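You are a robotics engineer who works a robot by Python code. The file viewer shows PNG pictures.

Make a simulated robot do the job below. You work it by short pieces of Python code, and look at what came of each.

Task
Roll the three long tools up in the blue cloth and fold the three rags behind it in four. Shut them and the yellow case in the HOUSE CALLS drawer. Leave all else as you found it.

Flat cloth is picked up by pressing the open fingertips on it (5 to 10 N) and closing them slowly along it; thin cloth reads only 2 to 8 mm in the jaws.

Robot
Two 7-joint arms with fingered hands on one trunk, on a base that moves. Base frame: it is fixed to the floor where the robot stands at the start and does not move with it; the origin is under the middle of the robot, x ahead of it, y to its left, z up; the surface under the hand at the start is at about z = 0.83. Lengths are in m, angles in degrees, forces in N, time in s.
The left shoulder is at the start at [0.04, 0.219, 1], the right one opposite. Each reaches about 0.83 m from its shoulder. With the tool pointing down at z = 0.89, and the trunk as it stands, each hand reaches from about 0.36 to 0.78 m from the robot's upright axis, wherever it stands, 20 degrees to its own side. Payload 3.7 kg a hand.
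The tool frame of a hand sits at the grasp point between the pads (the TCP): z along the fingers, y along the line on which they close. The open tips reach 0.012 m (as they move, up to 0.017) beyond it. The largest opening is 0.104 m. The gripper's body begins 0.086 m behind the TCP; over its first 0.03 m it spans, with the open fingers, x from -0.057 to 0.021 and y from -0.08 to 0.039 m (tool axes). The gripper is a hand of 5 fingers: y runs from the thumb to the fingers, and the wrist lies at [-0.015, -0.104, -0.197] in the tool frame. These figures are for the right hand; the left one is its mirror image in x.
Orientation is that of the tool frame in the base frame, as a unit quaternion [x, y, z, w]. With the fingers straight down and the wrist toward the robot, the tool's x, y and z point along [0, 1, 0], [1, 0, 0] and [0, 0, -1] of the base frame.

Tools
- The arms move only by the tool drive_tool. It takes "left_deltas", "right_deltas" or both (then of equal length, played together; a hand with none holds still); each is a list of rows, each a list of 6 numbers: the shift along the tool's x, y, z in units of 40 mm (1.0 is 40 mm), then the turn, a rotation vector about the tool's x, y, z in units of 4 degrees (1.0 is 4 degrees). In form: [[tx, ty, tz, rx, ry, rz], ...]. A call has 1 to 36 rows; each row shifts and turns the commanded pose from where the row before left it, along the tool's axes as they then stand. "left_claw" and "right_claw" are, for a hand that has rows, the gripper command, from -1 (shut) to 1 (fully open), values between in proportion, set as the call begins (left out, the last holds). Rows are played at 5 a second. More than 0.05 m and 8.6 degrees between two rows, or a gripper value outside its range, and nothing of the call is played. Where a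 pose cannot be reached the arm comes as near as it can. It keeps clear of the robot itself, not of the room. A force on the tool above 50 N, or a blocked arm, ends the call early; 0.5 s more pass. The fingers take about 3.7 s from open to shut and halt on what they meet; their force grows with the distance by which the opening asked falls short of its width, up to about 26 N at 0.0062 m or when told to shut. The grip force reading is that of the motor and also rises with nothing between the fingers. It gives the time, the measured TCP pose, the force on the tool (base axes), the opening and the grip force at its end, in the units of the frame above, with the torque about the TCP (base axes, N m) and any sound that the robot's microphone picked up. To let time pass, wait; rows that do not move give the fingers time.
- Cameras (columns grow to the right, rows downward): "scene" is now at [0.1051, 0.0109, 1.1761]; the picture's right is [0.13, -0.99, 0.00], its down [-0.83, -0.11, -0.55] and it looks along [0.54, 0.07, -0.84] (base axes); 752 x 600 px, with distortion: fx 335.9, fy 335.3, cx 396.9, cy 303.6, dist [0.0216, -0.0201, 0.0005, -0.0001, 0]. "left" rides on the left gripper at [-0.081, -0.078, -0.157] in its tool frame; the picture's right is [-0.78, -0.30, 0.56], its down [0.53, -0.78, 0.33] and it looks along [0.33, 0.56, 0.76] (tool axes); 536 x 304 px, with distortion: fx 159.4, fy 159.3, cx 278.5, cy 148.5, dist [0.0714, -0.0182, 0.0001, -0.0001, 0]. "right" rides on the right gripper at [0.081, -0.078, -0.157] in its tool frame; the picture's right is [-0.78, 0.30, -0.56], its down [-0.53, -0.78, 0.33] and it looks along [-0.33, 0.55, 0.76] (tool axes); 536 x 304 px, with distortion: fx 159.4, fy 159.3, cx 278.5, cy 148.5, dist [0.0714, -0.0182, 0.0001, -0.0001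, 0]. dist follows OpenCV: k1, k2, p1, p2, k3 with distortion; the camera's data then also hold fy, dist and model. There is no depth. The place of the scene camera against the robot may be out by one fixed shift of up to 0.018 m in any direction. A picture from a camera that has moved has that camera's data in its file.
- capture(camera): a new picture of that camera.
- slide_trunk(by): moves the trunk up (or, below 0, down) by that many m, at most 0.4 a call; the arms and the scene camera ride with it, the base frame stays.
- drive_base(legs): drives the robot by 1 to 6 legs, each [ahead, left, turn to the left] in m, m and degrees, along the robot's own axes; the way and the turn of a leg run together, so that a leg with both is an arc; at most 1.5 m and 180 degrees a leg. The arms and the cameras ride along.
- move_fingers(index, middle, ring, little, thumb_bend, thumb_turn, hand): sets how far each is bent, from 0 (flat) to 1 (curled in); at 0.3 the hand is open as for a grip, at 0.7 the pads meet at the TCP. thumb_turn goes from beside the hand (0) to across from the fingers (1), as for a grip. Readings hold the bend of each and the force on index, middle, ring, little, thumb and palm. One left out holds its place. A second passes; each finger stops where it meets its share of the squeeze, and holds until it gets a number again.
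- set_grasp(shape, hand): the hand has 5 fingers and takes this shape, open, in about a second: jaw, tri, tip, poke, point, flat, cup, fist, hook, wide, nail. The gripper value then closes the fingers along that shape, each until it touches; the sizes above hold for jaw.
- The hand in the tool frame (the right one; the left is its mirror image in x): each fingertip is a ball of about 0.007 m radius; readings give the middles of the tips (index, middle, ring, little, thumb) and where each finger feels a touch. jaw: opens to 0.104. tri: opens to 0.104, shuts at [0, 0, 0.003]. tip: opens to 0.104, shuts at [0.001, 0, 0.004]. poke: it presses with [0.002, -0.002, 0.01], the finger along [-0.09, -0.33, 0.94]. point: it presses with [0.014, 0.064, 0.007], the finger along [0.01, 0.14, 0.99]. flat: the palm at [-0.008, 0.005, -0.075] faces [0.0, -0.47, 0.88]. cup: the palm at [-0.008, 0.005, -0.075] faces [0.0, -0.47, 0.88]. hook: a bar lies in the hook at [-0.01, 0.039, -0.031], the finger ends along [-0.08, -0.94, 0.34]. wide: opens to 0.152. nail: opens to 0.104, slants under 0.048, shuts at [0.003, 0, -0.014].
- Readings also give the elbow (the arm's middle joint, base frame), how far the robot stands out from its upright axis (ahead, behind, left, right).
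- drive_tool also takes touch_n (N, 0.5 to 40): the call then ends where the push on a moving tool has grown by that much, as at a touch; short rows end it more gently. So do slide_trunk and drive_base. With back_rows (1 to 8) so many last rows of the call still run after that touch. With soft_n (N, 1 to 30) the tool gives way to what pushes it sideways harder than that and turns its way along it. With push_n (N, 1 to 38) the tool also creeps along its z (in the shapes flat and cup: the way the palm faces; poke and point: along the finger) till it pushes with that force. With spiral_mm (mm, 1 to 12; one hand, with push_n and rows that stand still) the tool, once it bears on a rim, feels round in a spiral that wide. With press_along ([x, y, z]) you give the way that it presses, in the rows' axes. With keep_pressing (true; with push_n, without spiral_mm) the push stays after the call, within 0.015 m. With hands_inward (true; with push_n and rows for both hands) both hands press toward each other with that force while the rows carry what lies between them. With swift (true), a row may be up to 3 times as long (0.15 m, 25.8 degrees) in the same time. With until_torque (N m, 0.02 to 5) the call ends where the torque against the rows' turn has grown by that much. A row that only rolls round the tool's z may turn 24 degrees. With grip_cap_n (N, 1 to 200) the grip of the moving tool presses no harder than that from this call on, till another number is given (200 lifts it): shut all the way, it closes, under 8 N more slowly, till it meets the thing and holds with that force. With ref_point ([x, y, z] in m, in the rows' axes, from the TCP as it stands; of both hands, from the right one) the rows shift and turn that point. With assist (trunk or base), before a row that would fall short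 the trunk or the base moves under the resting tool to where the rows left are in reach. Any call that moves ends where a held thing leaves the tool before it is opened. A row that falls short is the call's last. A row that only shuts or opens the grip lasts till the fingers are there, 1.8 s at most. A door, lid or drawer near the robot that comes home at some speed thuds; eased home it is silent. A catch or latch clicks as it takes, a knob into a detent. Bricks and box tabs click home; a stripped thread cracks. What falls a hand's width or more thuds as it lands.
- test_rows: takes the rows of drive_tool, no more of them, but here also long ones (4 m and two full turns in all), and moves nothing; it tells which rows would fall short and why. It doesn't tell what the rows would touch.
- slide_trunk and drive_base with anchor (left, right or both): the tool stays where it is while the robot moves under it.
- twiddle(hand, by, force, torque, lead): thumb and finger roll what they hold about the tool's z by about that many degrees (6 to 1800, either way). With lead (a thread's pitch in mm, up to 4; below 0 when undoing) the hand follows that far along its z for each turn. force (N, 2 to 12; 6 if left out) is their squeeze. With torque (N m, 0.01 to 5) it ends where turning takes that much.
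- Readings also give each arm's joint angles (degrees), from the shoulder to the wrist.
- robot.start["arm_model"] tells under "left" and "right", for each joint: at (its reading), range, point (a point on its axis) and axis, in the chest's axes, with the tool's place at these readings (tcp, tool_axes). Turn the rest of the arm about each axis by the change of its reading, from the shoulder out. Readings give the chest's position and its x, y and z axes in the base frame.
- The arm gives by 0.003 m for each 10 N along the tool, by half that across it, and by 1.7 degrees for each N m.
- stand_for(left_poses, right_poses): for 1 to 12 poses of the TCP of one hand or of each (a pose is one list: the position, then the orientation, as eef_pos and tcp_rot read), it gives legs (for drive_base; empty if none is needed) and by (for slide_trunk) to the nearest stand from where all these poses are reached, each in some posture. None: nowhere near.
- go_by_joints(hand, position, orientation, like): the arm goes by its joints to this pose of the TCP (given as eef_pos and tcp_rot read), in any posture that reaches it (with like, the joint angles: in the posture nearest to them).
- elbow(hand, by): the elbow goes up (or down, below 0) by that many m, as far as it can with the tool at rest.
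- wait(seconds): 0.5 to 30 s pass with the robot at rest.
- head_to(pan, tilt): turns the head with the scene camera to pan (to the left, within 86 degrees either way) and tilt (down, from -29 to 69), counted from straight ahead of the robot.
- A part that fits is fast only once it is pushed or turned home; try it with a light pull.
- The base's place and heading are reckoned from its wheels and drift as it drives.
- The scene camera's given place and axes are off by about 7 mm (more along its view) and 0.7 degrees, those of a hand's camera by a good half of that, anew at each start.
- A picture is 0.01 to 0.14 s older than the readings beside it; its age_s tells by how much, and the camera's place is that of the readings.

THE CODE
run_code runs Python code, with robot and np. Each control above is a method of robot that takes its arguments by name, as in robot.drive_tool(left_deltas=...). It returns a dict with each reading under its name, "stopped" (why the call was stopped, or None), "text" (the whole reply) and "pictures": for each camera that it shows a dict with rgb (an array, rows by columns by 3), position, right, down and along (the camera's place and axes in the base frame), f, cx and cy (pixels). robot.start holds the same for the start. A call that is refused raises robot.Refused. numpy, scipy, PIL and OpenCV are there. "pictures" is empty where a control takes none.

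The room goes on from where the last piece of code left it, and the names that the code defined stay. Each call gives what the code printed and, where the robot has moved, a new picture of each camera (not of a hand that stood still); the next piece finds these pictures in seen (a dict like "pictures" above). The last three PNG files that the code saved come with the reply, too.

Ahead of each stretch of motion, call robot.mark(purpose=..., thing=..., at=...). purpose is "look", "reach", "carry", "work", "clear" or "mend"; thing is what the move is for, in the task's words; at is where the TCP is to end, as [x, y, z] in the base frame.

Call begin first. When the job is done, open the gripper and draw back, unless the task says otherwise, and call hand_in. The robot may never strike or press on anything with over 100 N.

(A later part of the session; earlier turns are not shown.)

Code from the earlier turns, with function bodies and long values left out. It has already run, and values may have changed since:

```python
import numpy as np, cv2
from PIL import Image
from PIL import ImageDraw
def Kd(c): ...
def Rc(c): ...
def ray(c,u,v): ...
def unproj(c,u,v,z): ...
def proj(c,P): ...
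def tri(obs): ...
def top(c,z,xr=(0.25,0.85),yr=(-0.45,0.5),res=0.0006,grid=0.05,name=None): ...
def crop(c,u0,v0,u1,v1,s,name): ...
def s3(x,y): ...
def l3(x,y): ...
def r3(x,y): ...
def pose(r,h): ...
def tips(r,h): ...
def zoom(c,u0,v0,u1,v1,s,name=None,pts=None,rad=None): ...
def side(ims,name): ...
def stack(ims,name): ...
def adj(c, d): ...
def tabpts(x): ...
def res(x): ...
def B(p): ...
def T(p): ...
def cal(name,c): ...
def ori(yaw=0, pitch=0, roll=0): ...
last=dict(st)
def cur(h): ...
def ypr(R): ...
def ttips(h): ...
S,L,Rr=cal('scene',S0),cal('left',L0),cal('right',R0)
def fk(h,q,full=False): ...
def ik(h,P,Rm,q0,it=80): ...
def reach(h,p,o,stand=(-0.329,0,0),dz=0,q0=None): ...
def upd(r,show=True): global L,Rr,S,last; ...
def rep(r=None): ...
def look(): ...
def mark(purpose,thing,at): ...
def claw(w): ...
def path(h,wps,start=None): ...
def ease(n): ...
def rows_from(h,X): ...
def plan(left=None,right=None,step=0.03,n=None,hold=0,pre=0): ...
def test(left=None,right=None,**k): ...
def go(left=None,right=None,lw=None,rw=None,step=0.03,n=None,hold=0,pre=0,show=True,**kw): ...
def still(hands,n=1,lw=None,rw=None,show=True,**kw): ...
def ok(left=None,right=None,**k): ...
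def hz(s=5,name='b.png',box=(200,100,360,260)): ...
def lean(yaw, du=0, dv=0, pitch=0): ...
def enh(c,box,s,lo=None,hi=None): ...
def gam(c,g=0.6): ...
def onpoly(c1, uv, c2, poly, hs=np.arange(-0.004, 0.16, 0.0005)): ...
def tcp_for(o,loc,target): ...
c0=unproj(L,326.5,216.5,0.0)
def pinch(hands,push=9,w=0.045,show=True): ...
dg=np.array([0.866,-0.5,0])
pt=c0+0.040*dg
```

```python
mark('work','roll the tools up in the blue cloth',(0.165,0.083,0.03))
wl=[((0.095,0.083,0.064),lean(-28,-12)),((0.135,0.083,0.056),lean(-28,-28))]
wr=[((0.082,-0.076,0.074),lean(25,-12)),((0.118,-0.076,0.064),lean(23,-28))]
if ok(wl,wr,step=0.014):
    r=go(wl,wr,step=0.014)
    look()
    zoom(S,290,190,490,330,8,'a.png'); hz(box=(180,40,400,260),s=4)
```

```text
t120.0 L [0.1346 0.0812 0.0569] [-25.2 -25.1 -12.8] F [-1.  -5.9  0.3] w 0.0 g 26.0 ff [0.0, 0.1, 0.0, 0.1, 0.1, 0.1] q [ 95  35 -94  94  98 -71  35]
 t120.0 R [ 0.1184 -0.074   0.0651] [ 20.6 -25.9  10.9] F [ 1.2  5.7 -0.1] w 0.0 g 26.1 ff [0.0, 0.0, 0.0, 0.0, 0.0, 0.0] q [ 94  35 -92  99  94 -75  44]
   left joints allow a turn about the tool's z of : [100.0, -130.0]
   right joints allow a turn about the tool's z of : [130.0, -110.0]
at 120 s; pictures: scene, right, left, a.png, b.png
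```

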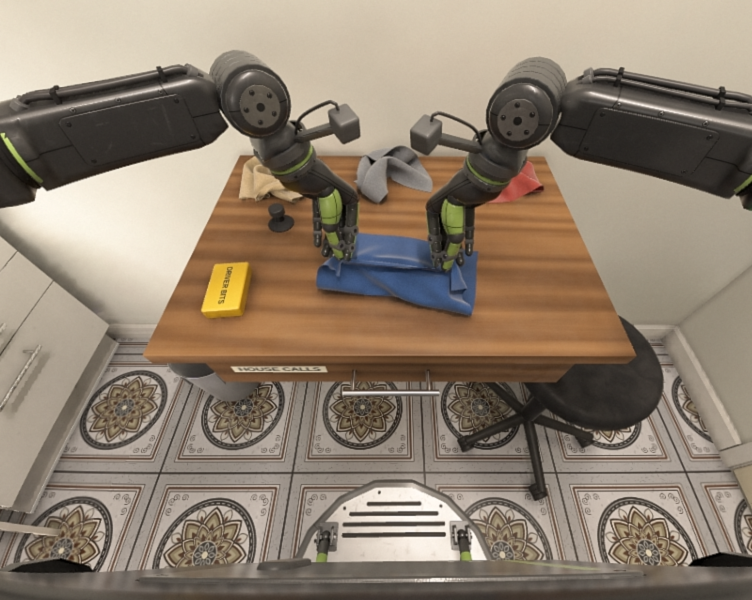

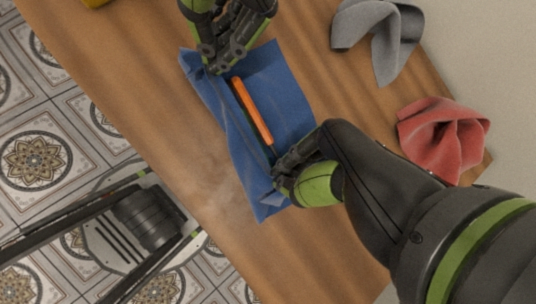

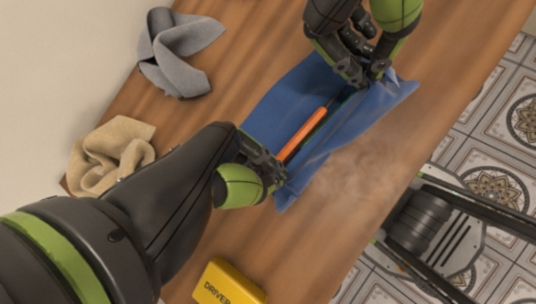

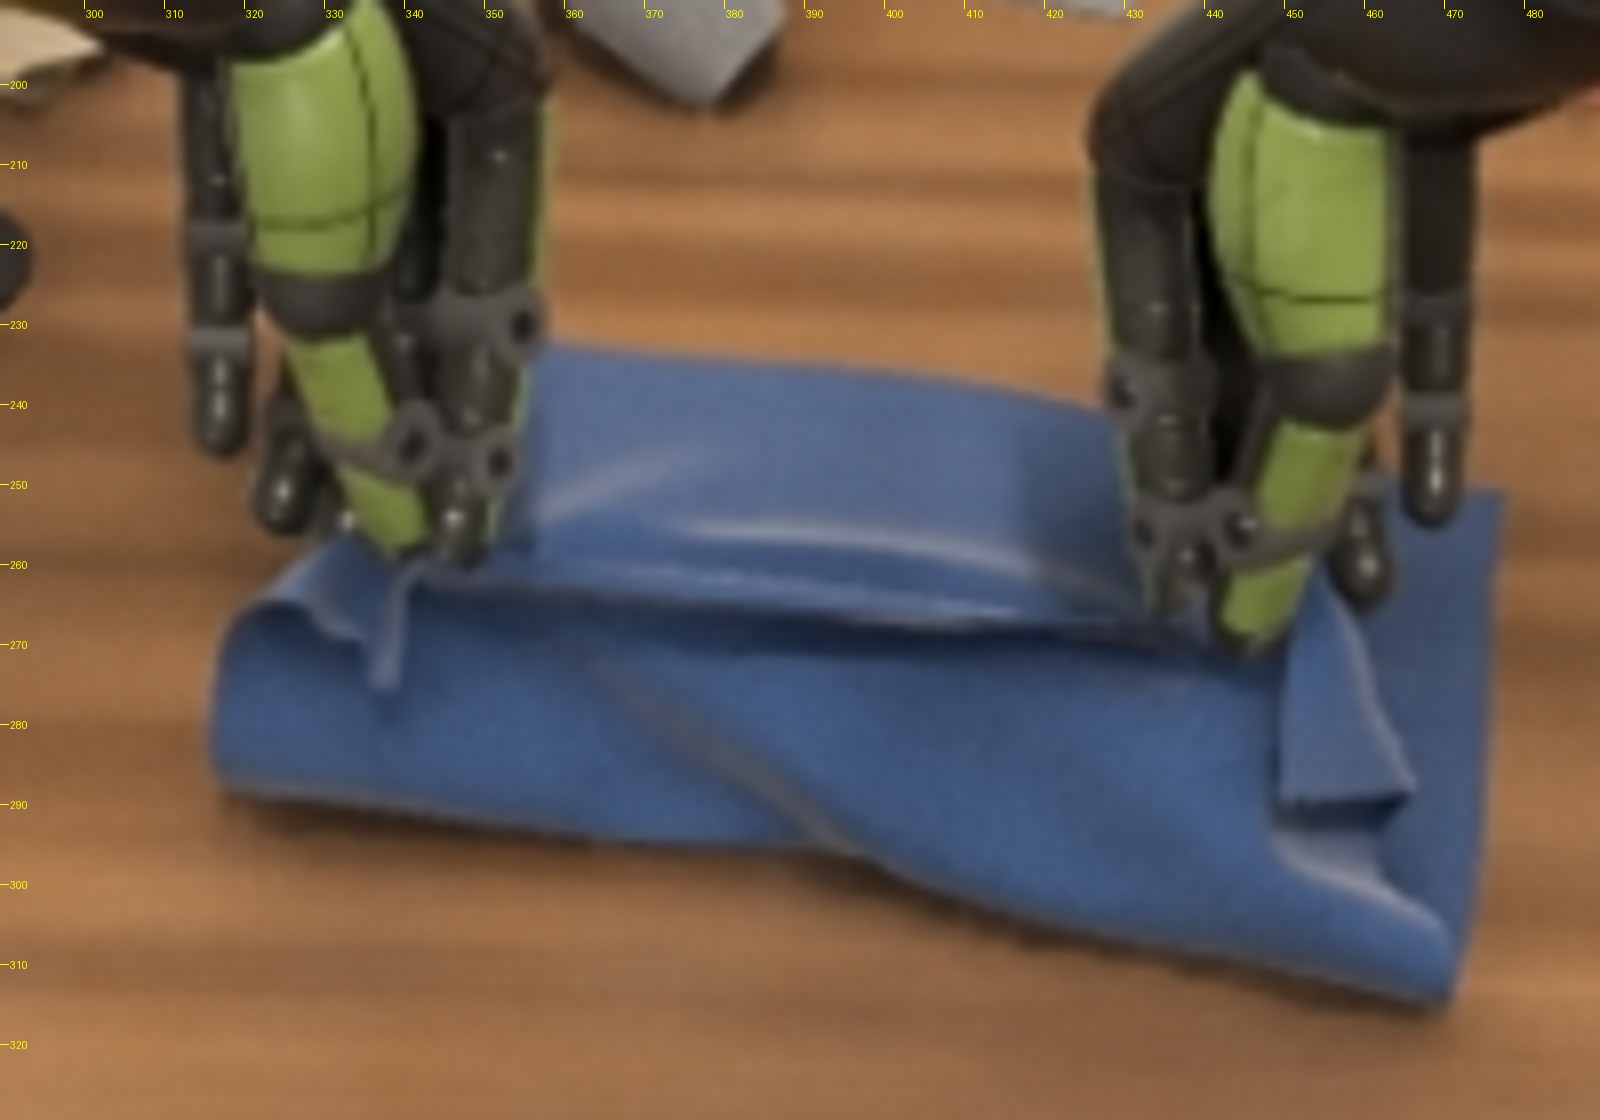

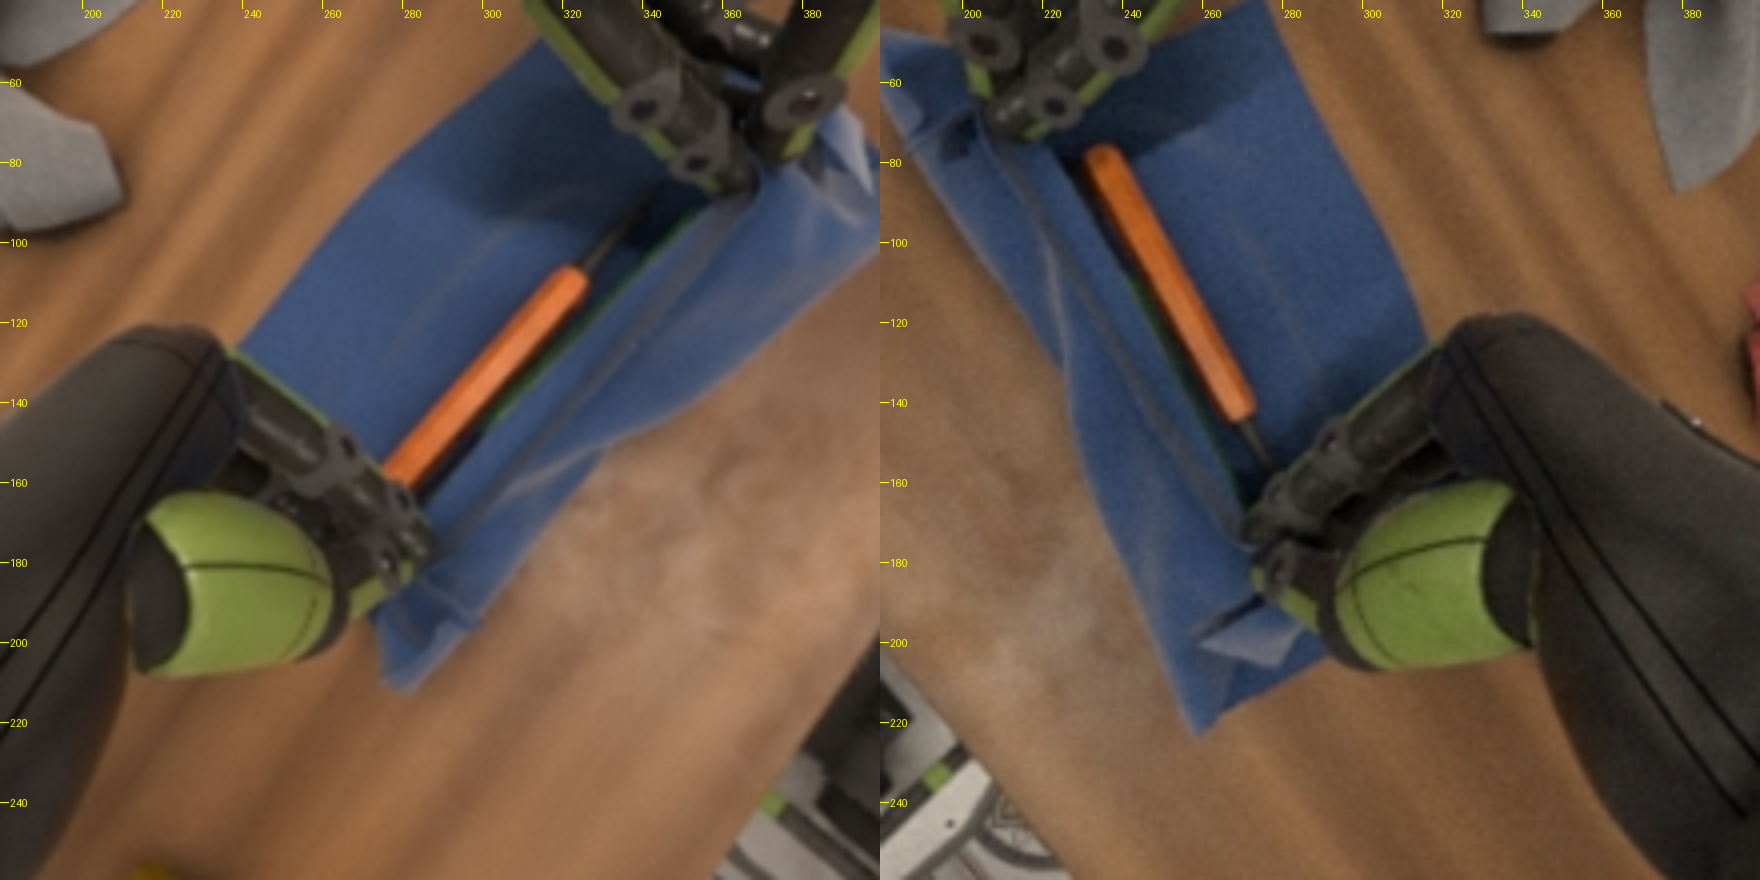

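```python
wl=[((0.158,0.079,0.048),lean(-28,-36)),((0.172,0.078,0.033),lean(-28,-42))]
wr=[((0.148,-0.072,0.055),lean(23,-36)),((0.163,-0.073,0.039),lean(23,-42))]
if ok(wl,wr,step=0.014):
    r=go(wl,wr,step=0.014)
    look()
    zoom(S,290,190,490,330,8,'a.png'); hz(box=(180,40,400,260),s=4)
```

```text
t125.2 L [0.1721 0.0795 0.0329] [-21.6 -38.3 -18.4] F [-0.4 -3.5  0.2] w 0.0 g 25.9 ff [0.1, 0.0, 0.0, 0.0, 0.0, 0.0] q [ 89  24 -93  67 108 -81  20]
 t125.2 R [ 0.1629 -0.0731  0.0381] [ 17.2 -39.7  15.4] F [ 0.5  3.4 -0.3] w 0.0 g 25.9 ff [0.0, 0.1, 0.0, 0.0, 0.0, 0.0] q [ 89  24 -91  70 104 -83  28]
   left joints allow a turn about the tool's z of : [60.0, -90.0]
   right joints allow a turn about the tool's z of : [90.0, -70.0]
at 125 s; pictures: scene, right, left, a.png, b.png
```

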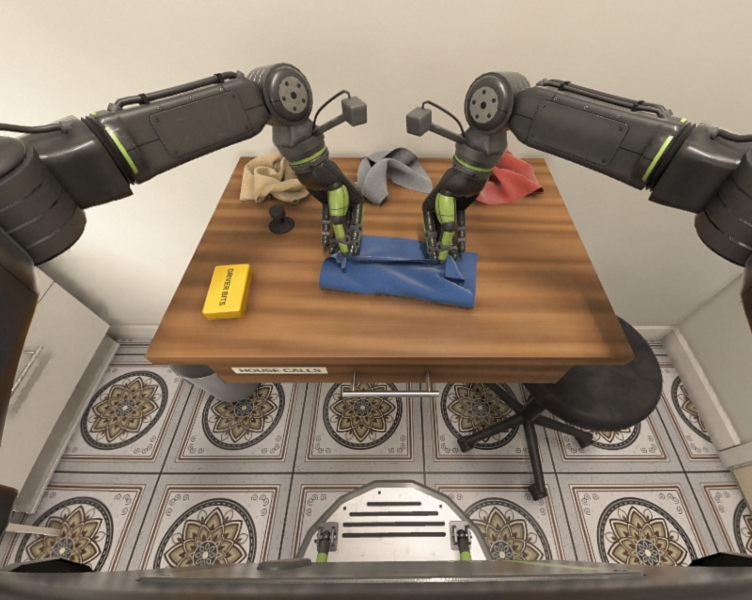

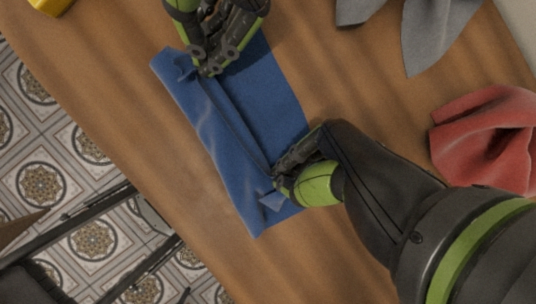

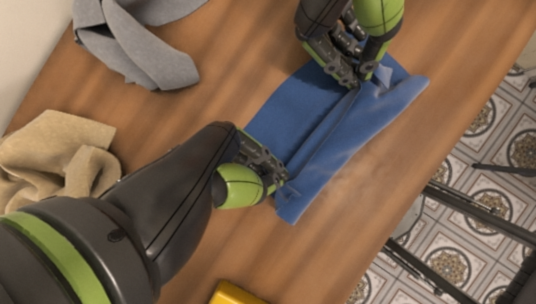

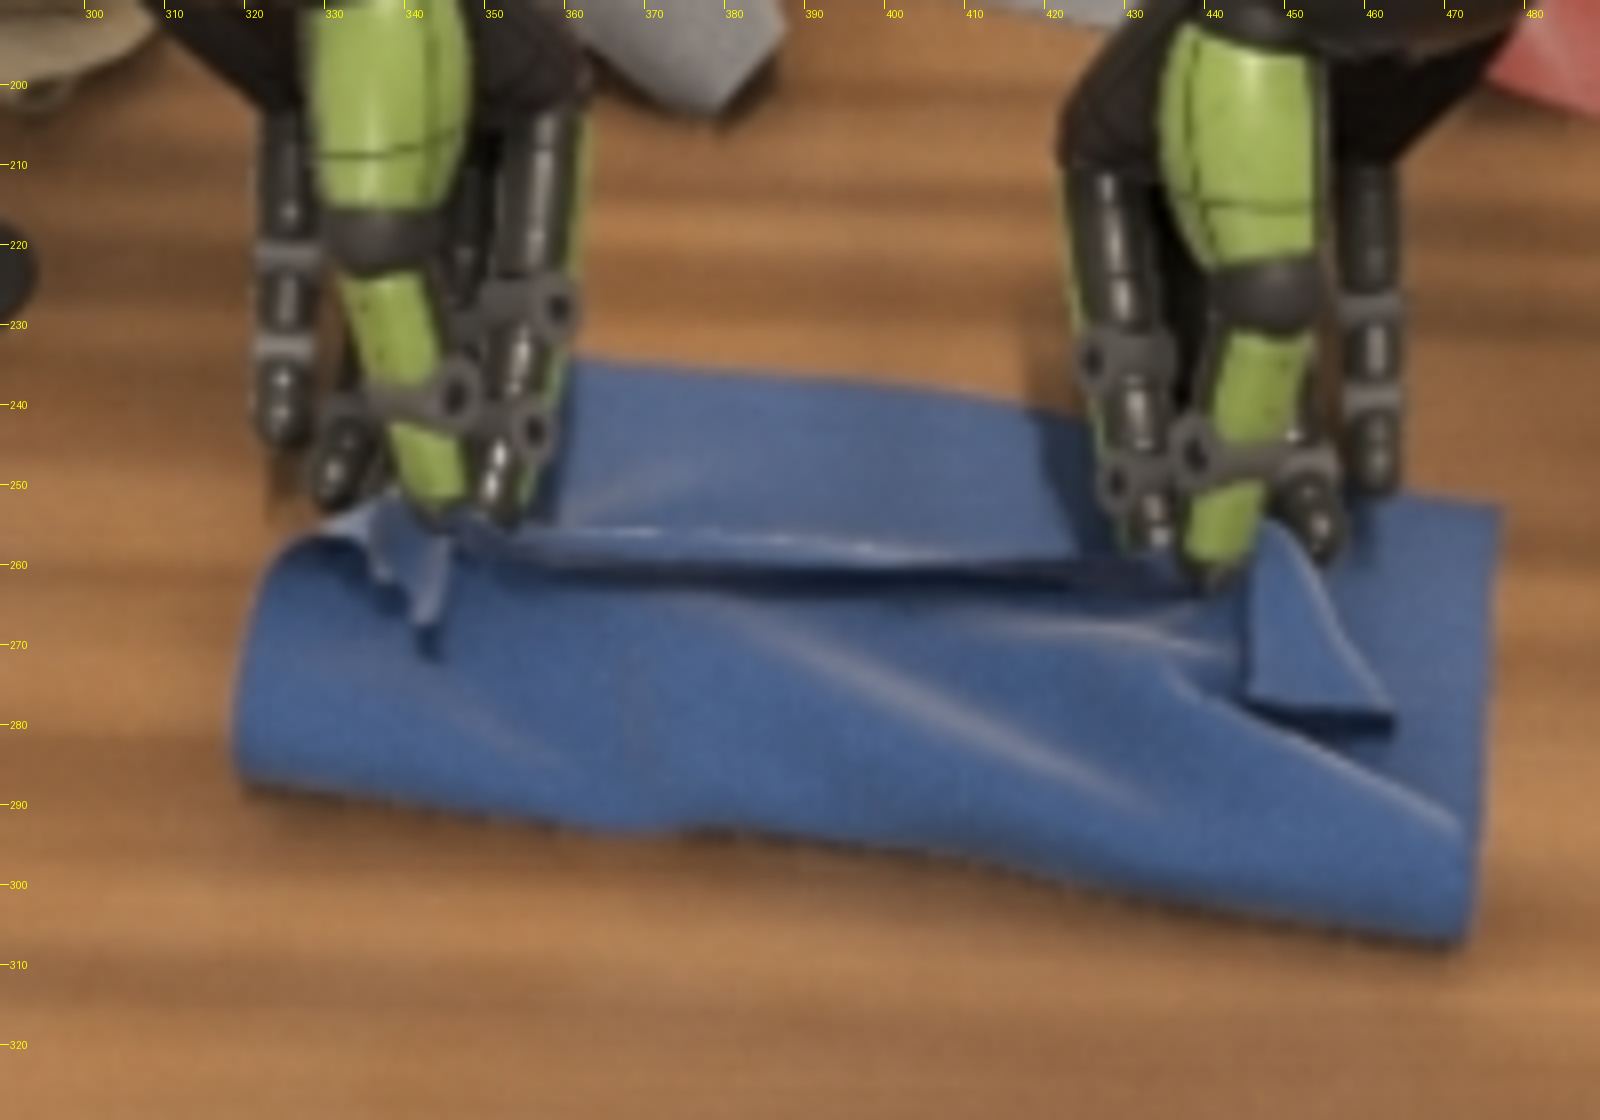

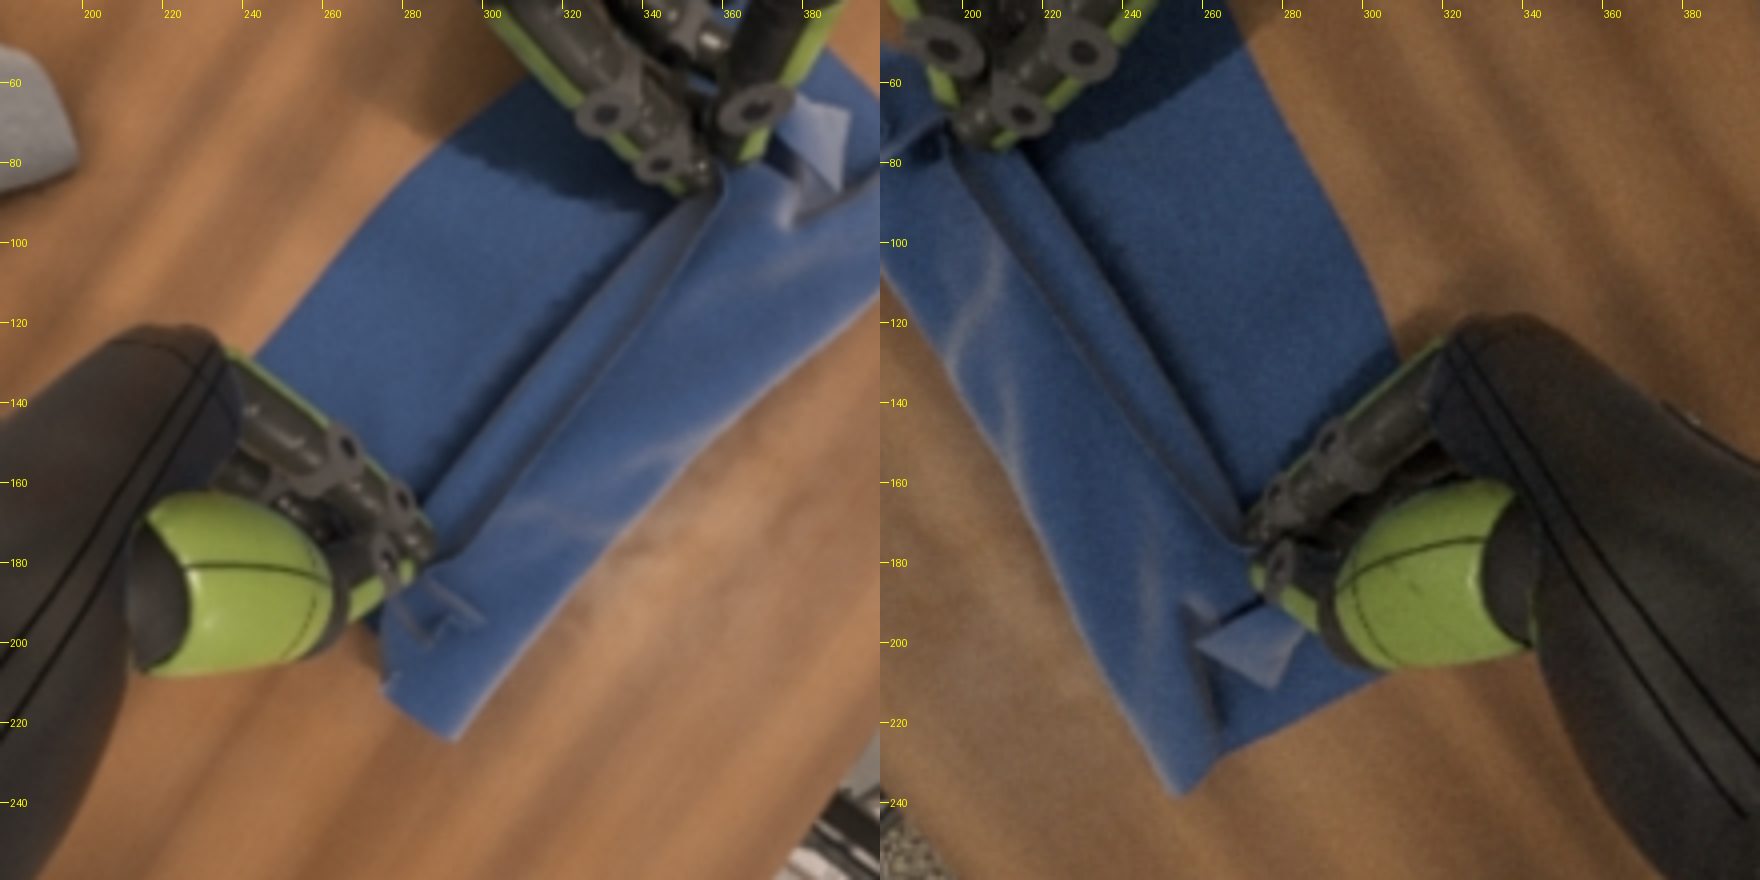

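```python
r=go([((0.166,0.077,0.031),lean(-28,-42))],[((0.160,-0.072,0.037),lean(23,-42))],n=2,show=False)
r=still(['left','right'],lw=0.016,rw=0.016,show=False)
wl=[((0.19,0.082,0.055),lean(-28,-32)),((0.222,0.078,0.065),(-30,-3,0))]
wr=[((0.182,-0.082,0.06),lean(23,-32)),((0.185,-0.115,0.07),(15,-3,0))]
r=go(wl,wr,lw=0.04,rw=0.04,step=0.02)
look()
top(S,0.003,xr=(-0.02,0.32),yr=(-0.2,0.2),res=0.0003,grid=0.02,name='a.png')
side([top(gam(L,.8),0.0,xr=(0.06,0.30),yr=(-0.1,0.16),res=0.0003,grid=0.02),top(gam(Rr,.8),0.006,xr=(0.06,0.30),yr=(-0.18,0.08),res=0.0003,grid=0.02)],'b.png')
```

```text
t133.0 L [0.2216 0.0779 0.0649] [-29.7  -3.4  -0. ] F [0.1 0.2 0. ] w 0.0397 g 0.1 ff [0.0, 0.0, 0.0, 0.0, 0.0, 0.1] q [ 97  34 -98  95  76 -57  37]
 t133.0 R [ 0.1844 -0.1145  0.0699] [15.  -2.8 -0.1] F [ 0.3 -0.2  0. ] w 0.0392 g 0.0 ff [0.0, 0.0, 0.1, 0.0, 0.1, 0.1] q [ 97  41 -96 108  66 -67  58]
   left joints allow a turn about the tool's z of : [100.0, -140.0]
   right joints allow a turn about the tool's z of : [160.0, -180.0]
at 133 s; pictures: scene, right, left, a.png, b.png
```

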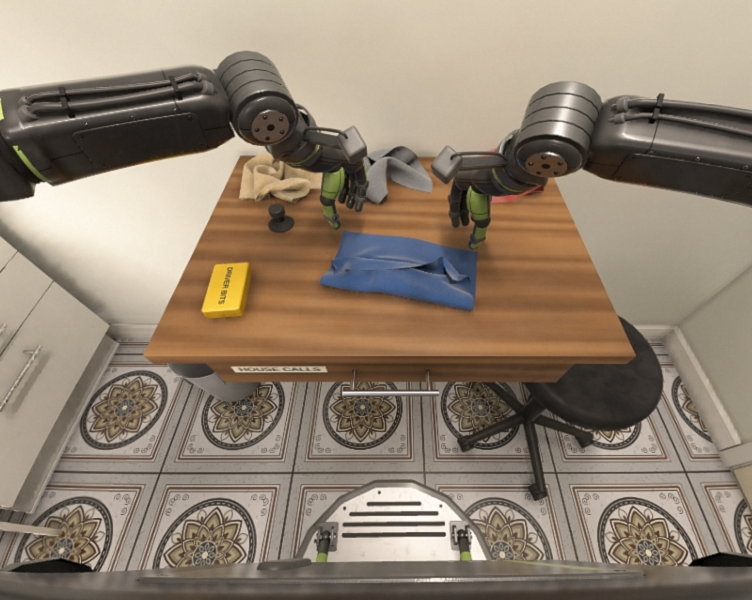

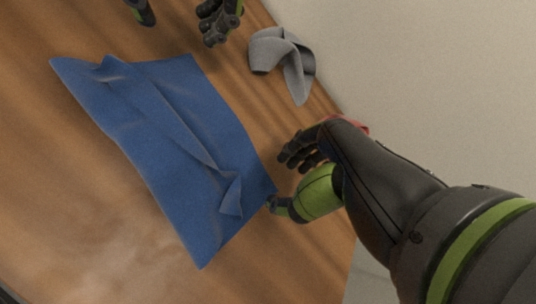

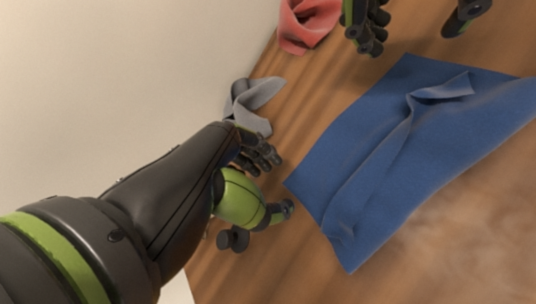

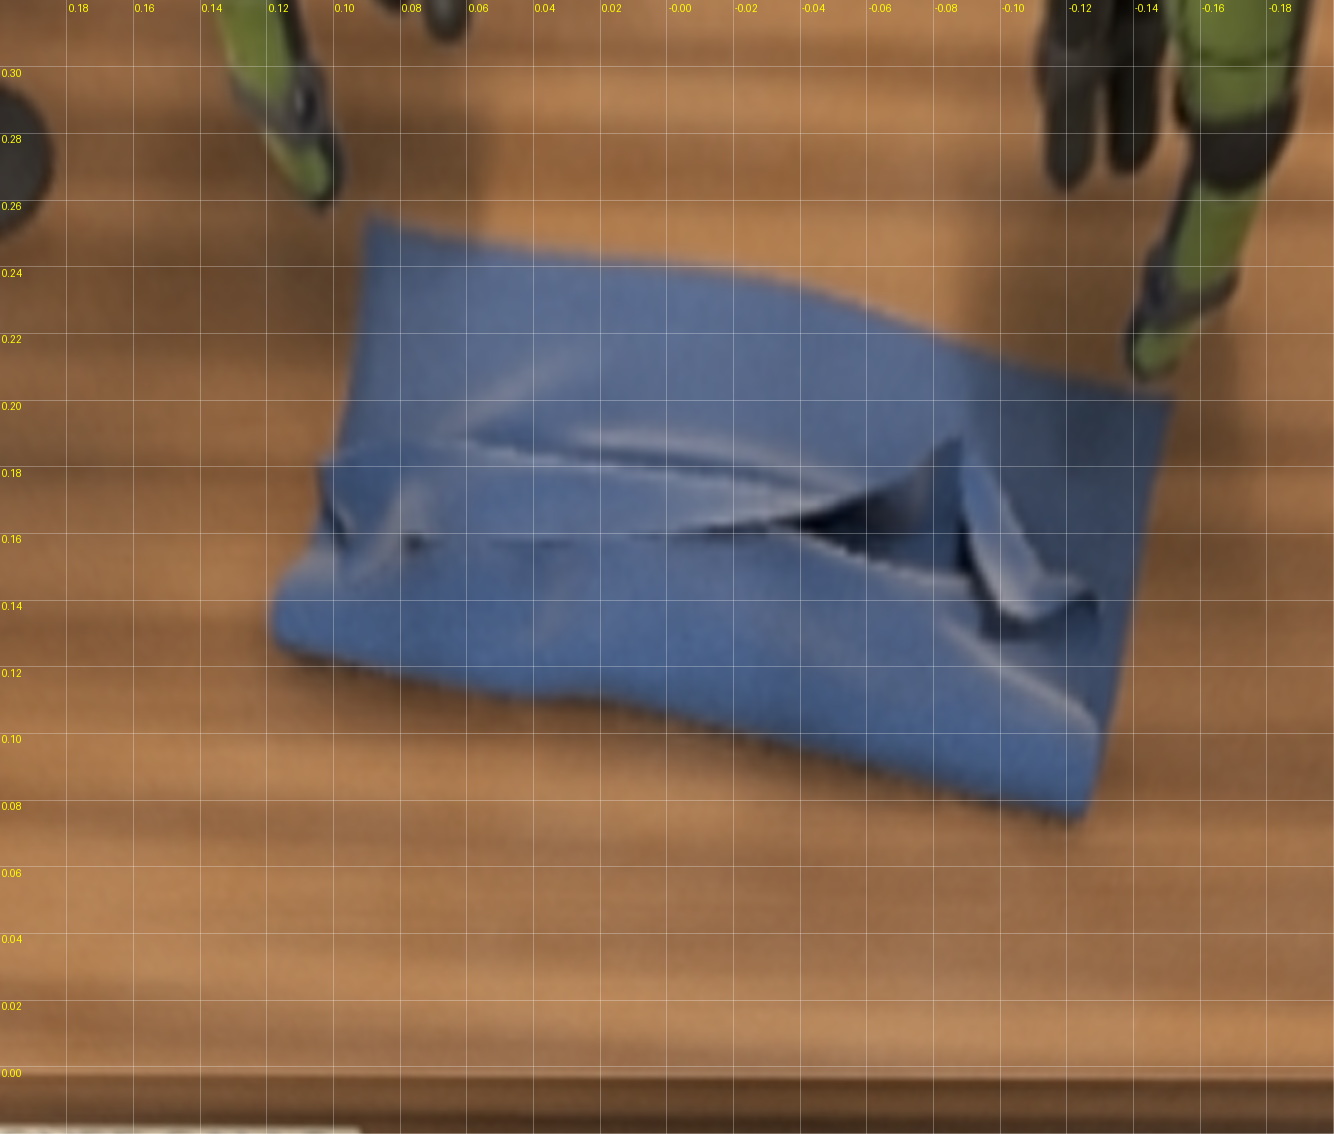

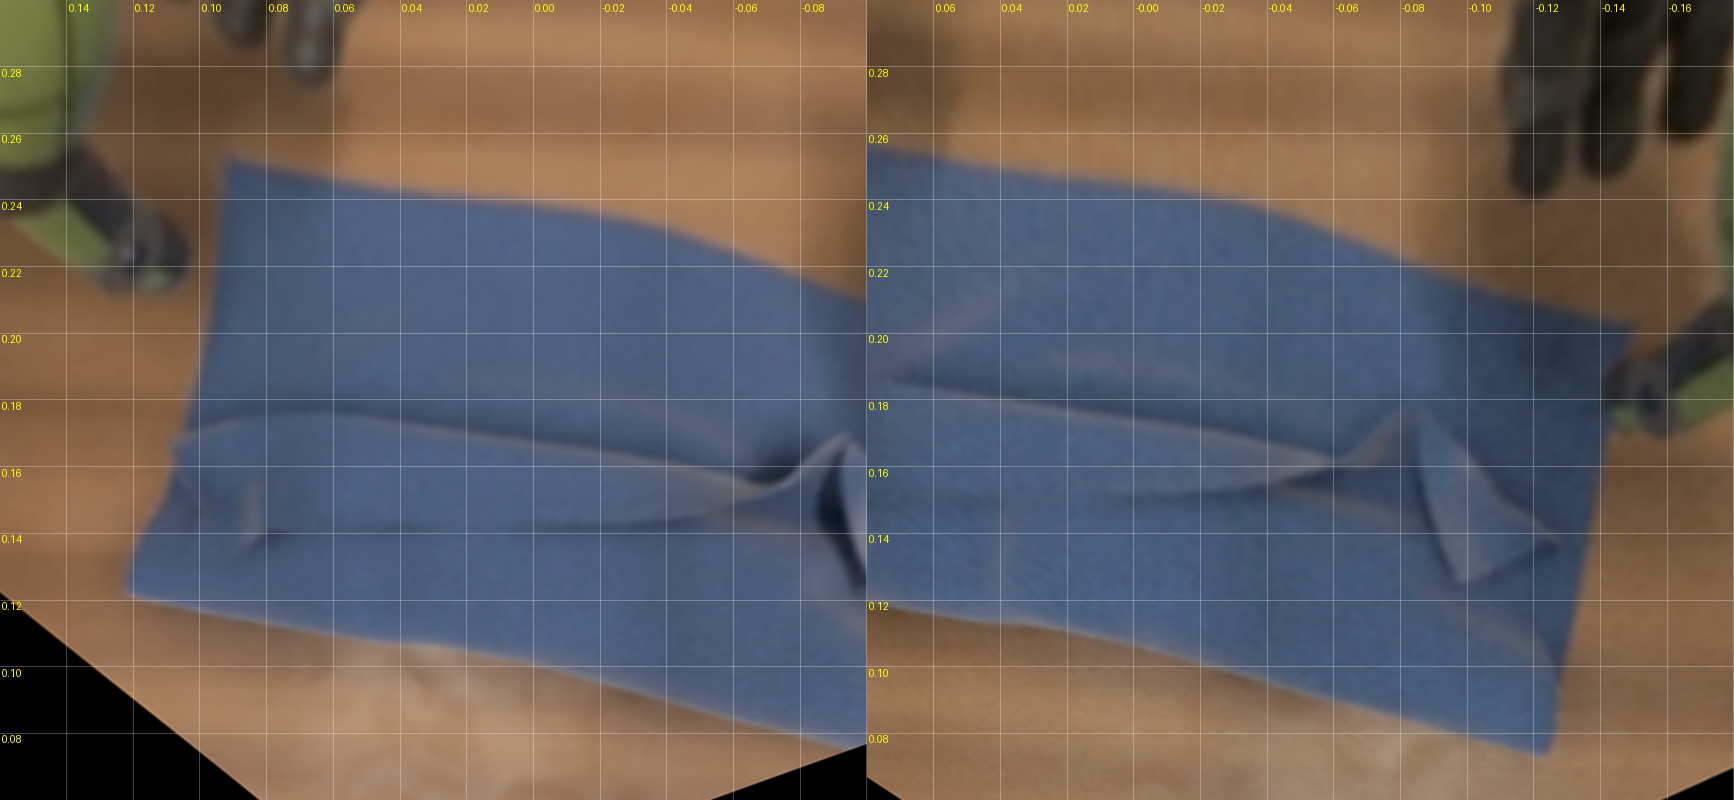

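```python
import inspect
look()
rep()
```

```text
 t133.0 L [0.2216 0.0779 0.0649] [-29.7  -3.4  -0. ] F [0.1 0.2 0. ] w 0.0397 g 0.1 ff [0.0, 0.0, 0.0, 0.0, 0.0, 0.1] q [ 97  34 -98  95  76 -57  37]
 t133.0 R [ 0.1844 -0.1145  0.0699] [15.  -2.8 -0.1] F [ 0.3 -0.2  0. ] w 0.0392 g 0.0 ff [0.0, 0.0, 0.1, 0.0, 0.1, 0.1] q [ 97  41 -96 108  66 -67  58]
at 133 s; pictures: none, as the robot has not moved
```

```python
Image.fromarray(S['rgb']).resize((1504,1200),Image.BICUBIC).save('s.png')
top(S,0,(0.0,0.52),(-0.37,0.37),0.0006,0.05,'t.png')
side([Image.fromarray(L['rgb']).resize((1072,608),Image.BICUBIC),Image.fromarray(Rr['rgb']).resize((1072,608),Image.BICUBIC)],'h.png')
```

```text
at 133 s; pictures: s.png, t.png
```

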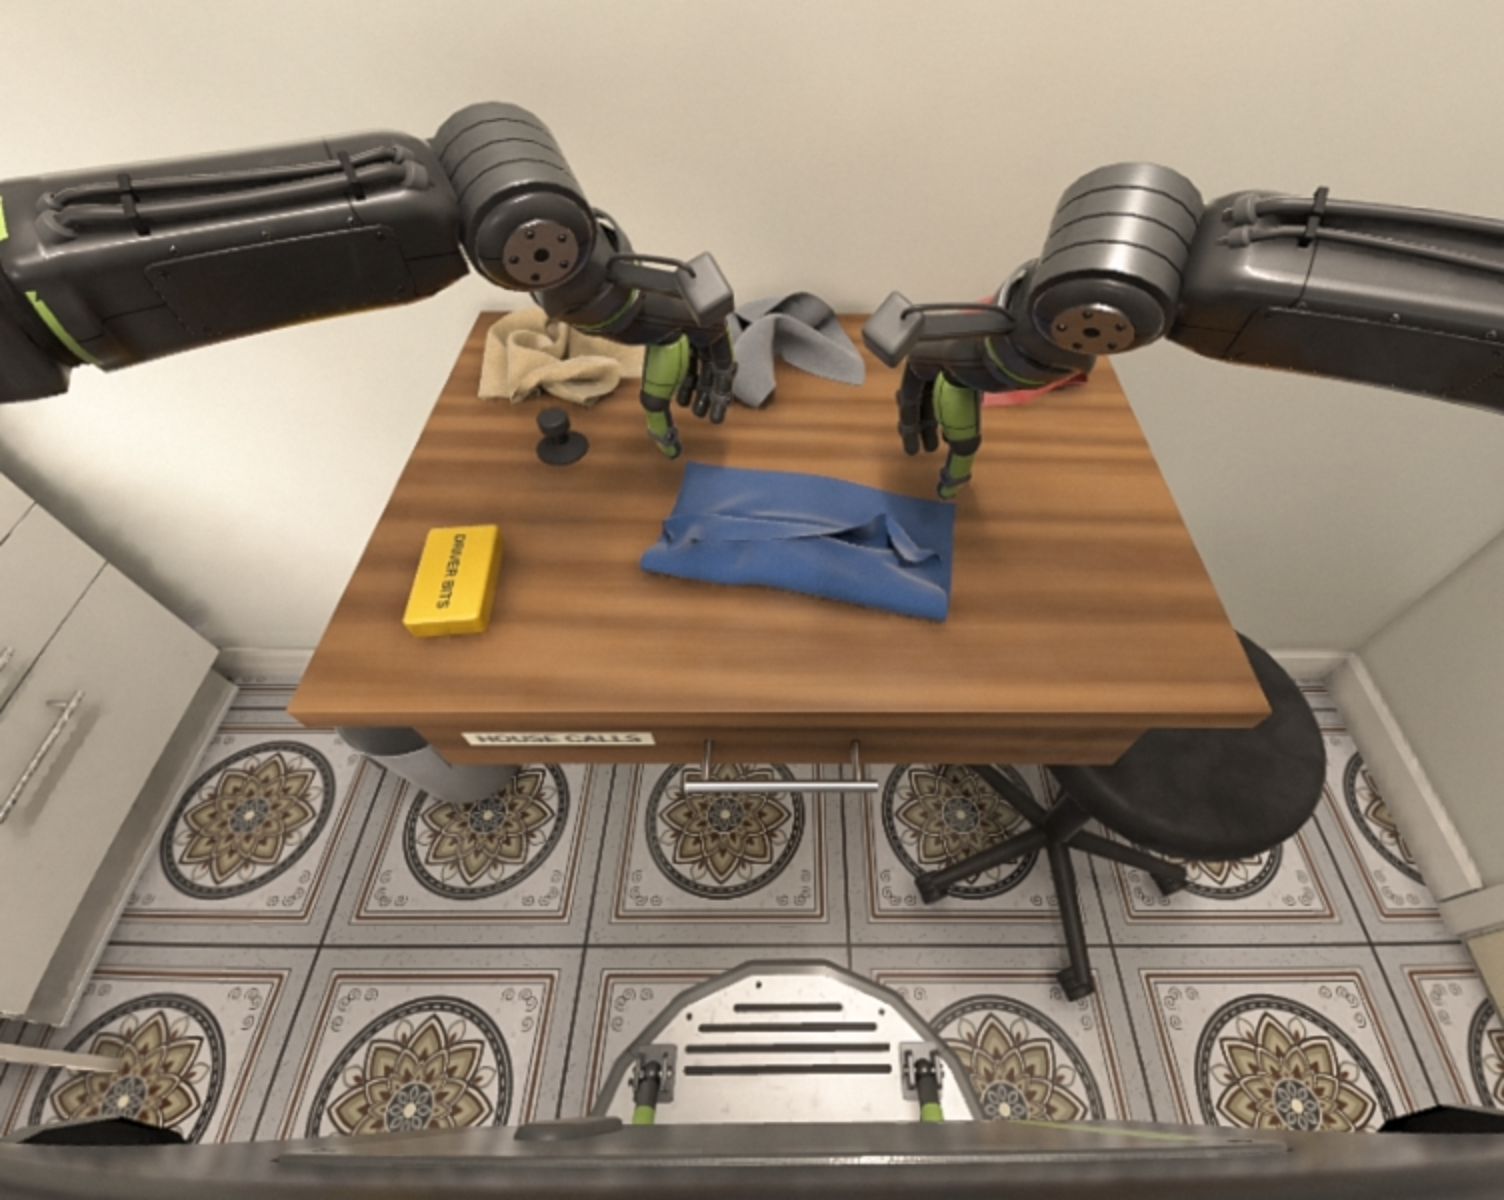

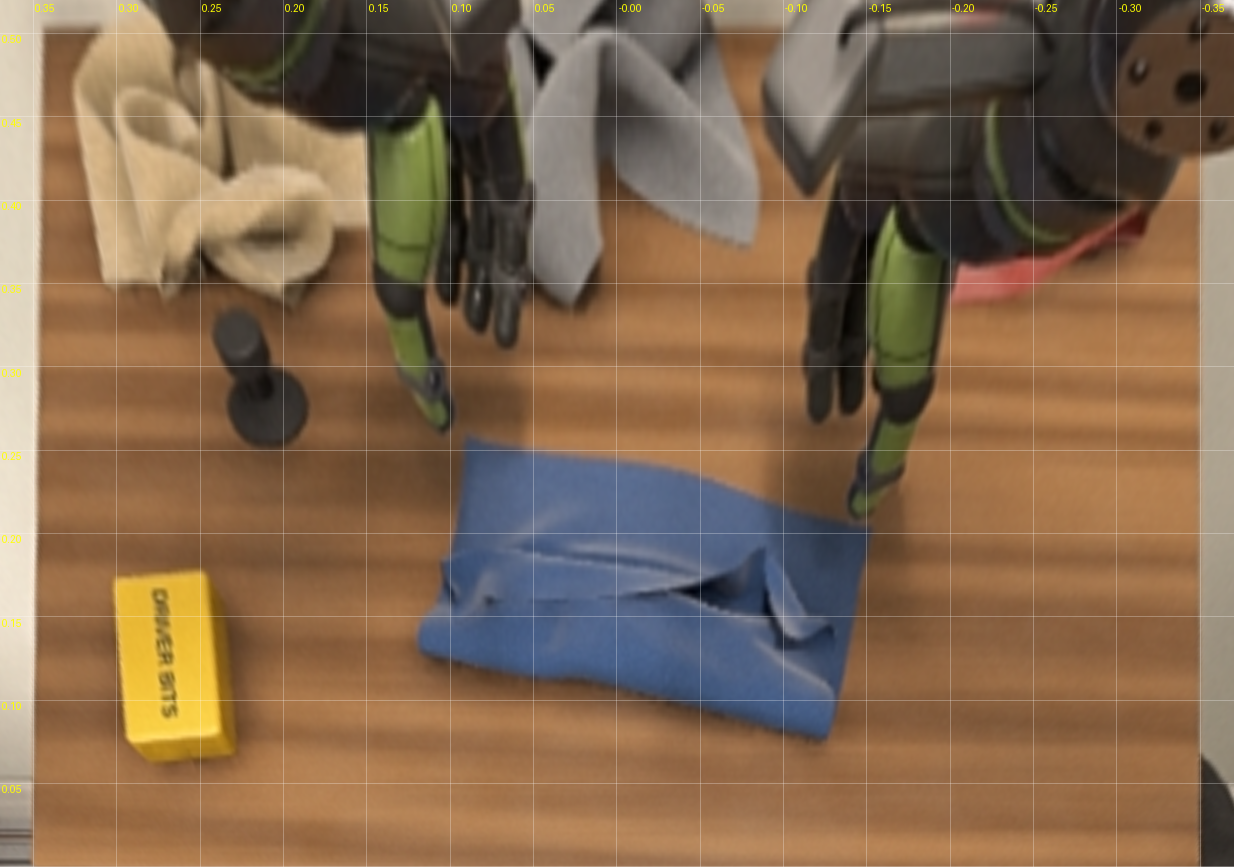

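```python
def land(h,p,o,w):
    f=np.array(last[h+'_fingertips']).copy(); dw=(w-last[h+'_width'])/2
    f[:4,1]+=dw; f[4,1]-=dw
    return np.array(p)+ori(*o).apply(f)
print(last['left_fingertips'],last['right_fingertips'])
pl,ol=(0.220,0.076,0.01),(-36,-2.5,0)
pr,orr=(0.180,-0.121,0.01),(15,-2.5,0)
def mk(c,pts,xr,yr,res=0.00025,h=0.001):
    I=top(c,h,xr,yr,res,0.02); D=ImageDraw.Draw(I)
    for P in pts:
        x=(yr[1]-P[1])/res;y=(xr[1]-P[0])/res;r=0.007/res
        D.ellipse([x-r,y-r,x+r,y+r],outline=(255,0,255))
    return I
A=land('left',pl,ol,0.044);Bq=land('right',pr,orr,0.044)
side([mk(L,A,(0.1,0.3),(-0.02,0.15)),mk(Rr,Bq,(0.06,0.26),(-0.19,-0.02))],'a.png')
side([mk(S,A,(0.1,0.3),(-0.02,0.15)),mk(S,Bq,(0.06,0.26),(-0.19,-0.02))],'b.png')
side([Image.fromarray(L['rgb']).resize((804,456),Image.BICUBIC),Image.fromarray(Rr['rgb']).resize((804,456),Image.BICUBIC)],'c.png')
```

```text
[[-0.0059, 0.0267, 0.0044], [0.0115, 0.0262, 0.0042], [0.0279, 0.0276, 0.0004], [0.0433, 0.0303, -0.0121], [-0.0003, -0.0287, 0.0032]] [[0.0062, 0.0264, 0.0044], [-0.0115, 0.0279, 0.0038], [-0.0283, 0.0276, -0.0003], [-0.042, 0.0298, -0.0125], [0.0006, -0.0282, 0.0026]]
at 133 s; pictures: a.png, b.png, c.png
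```

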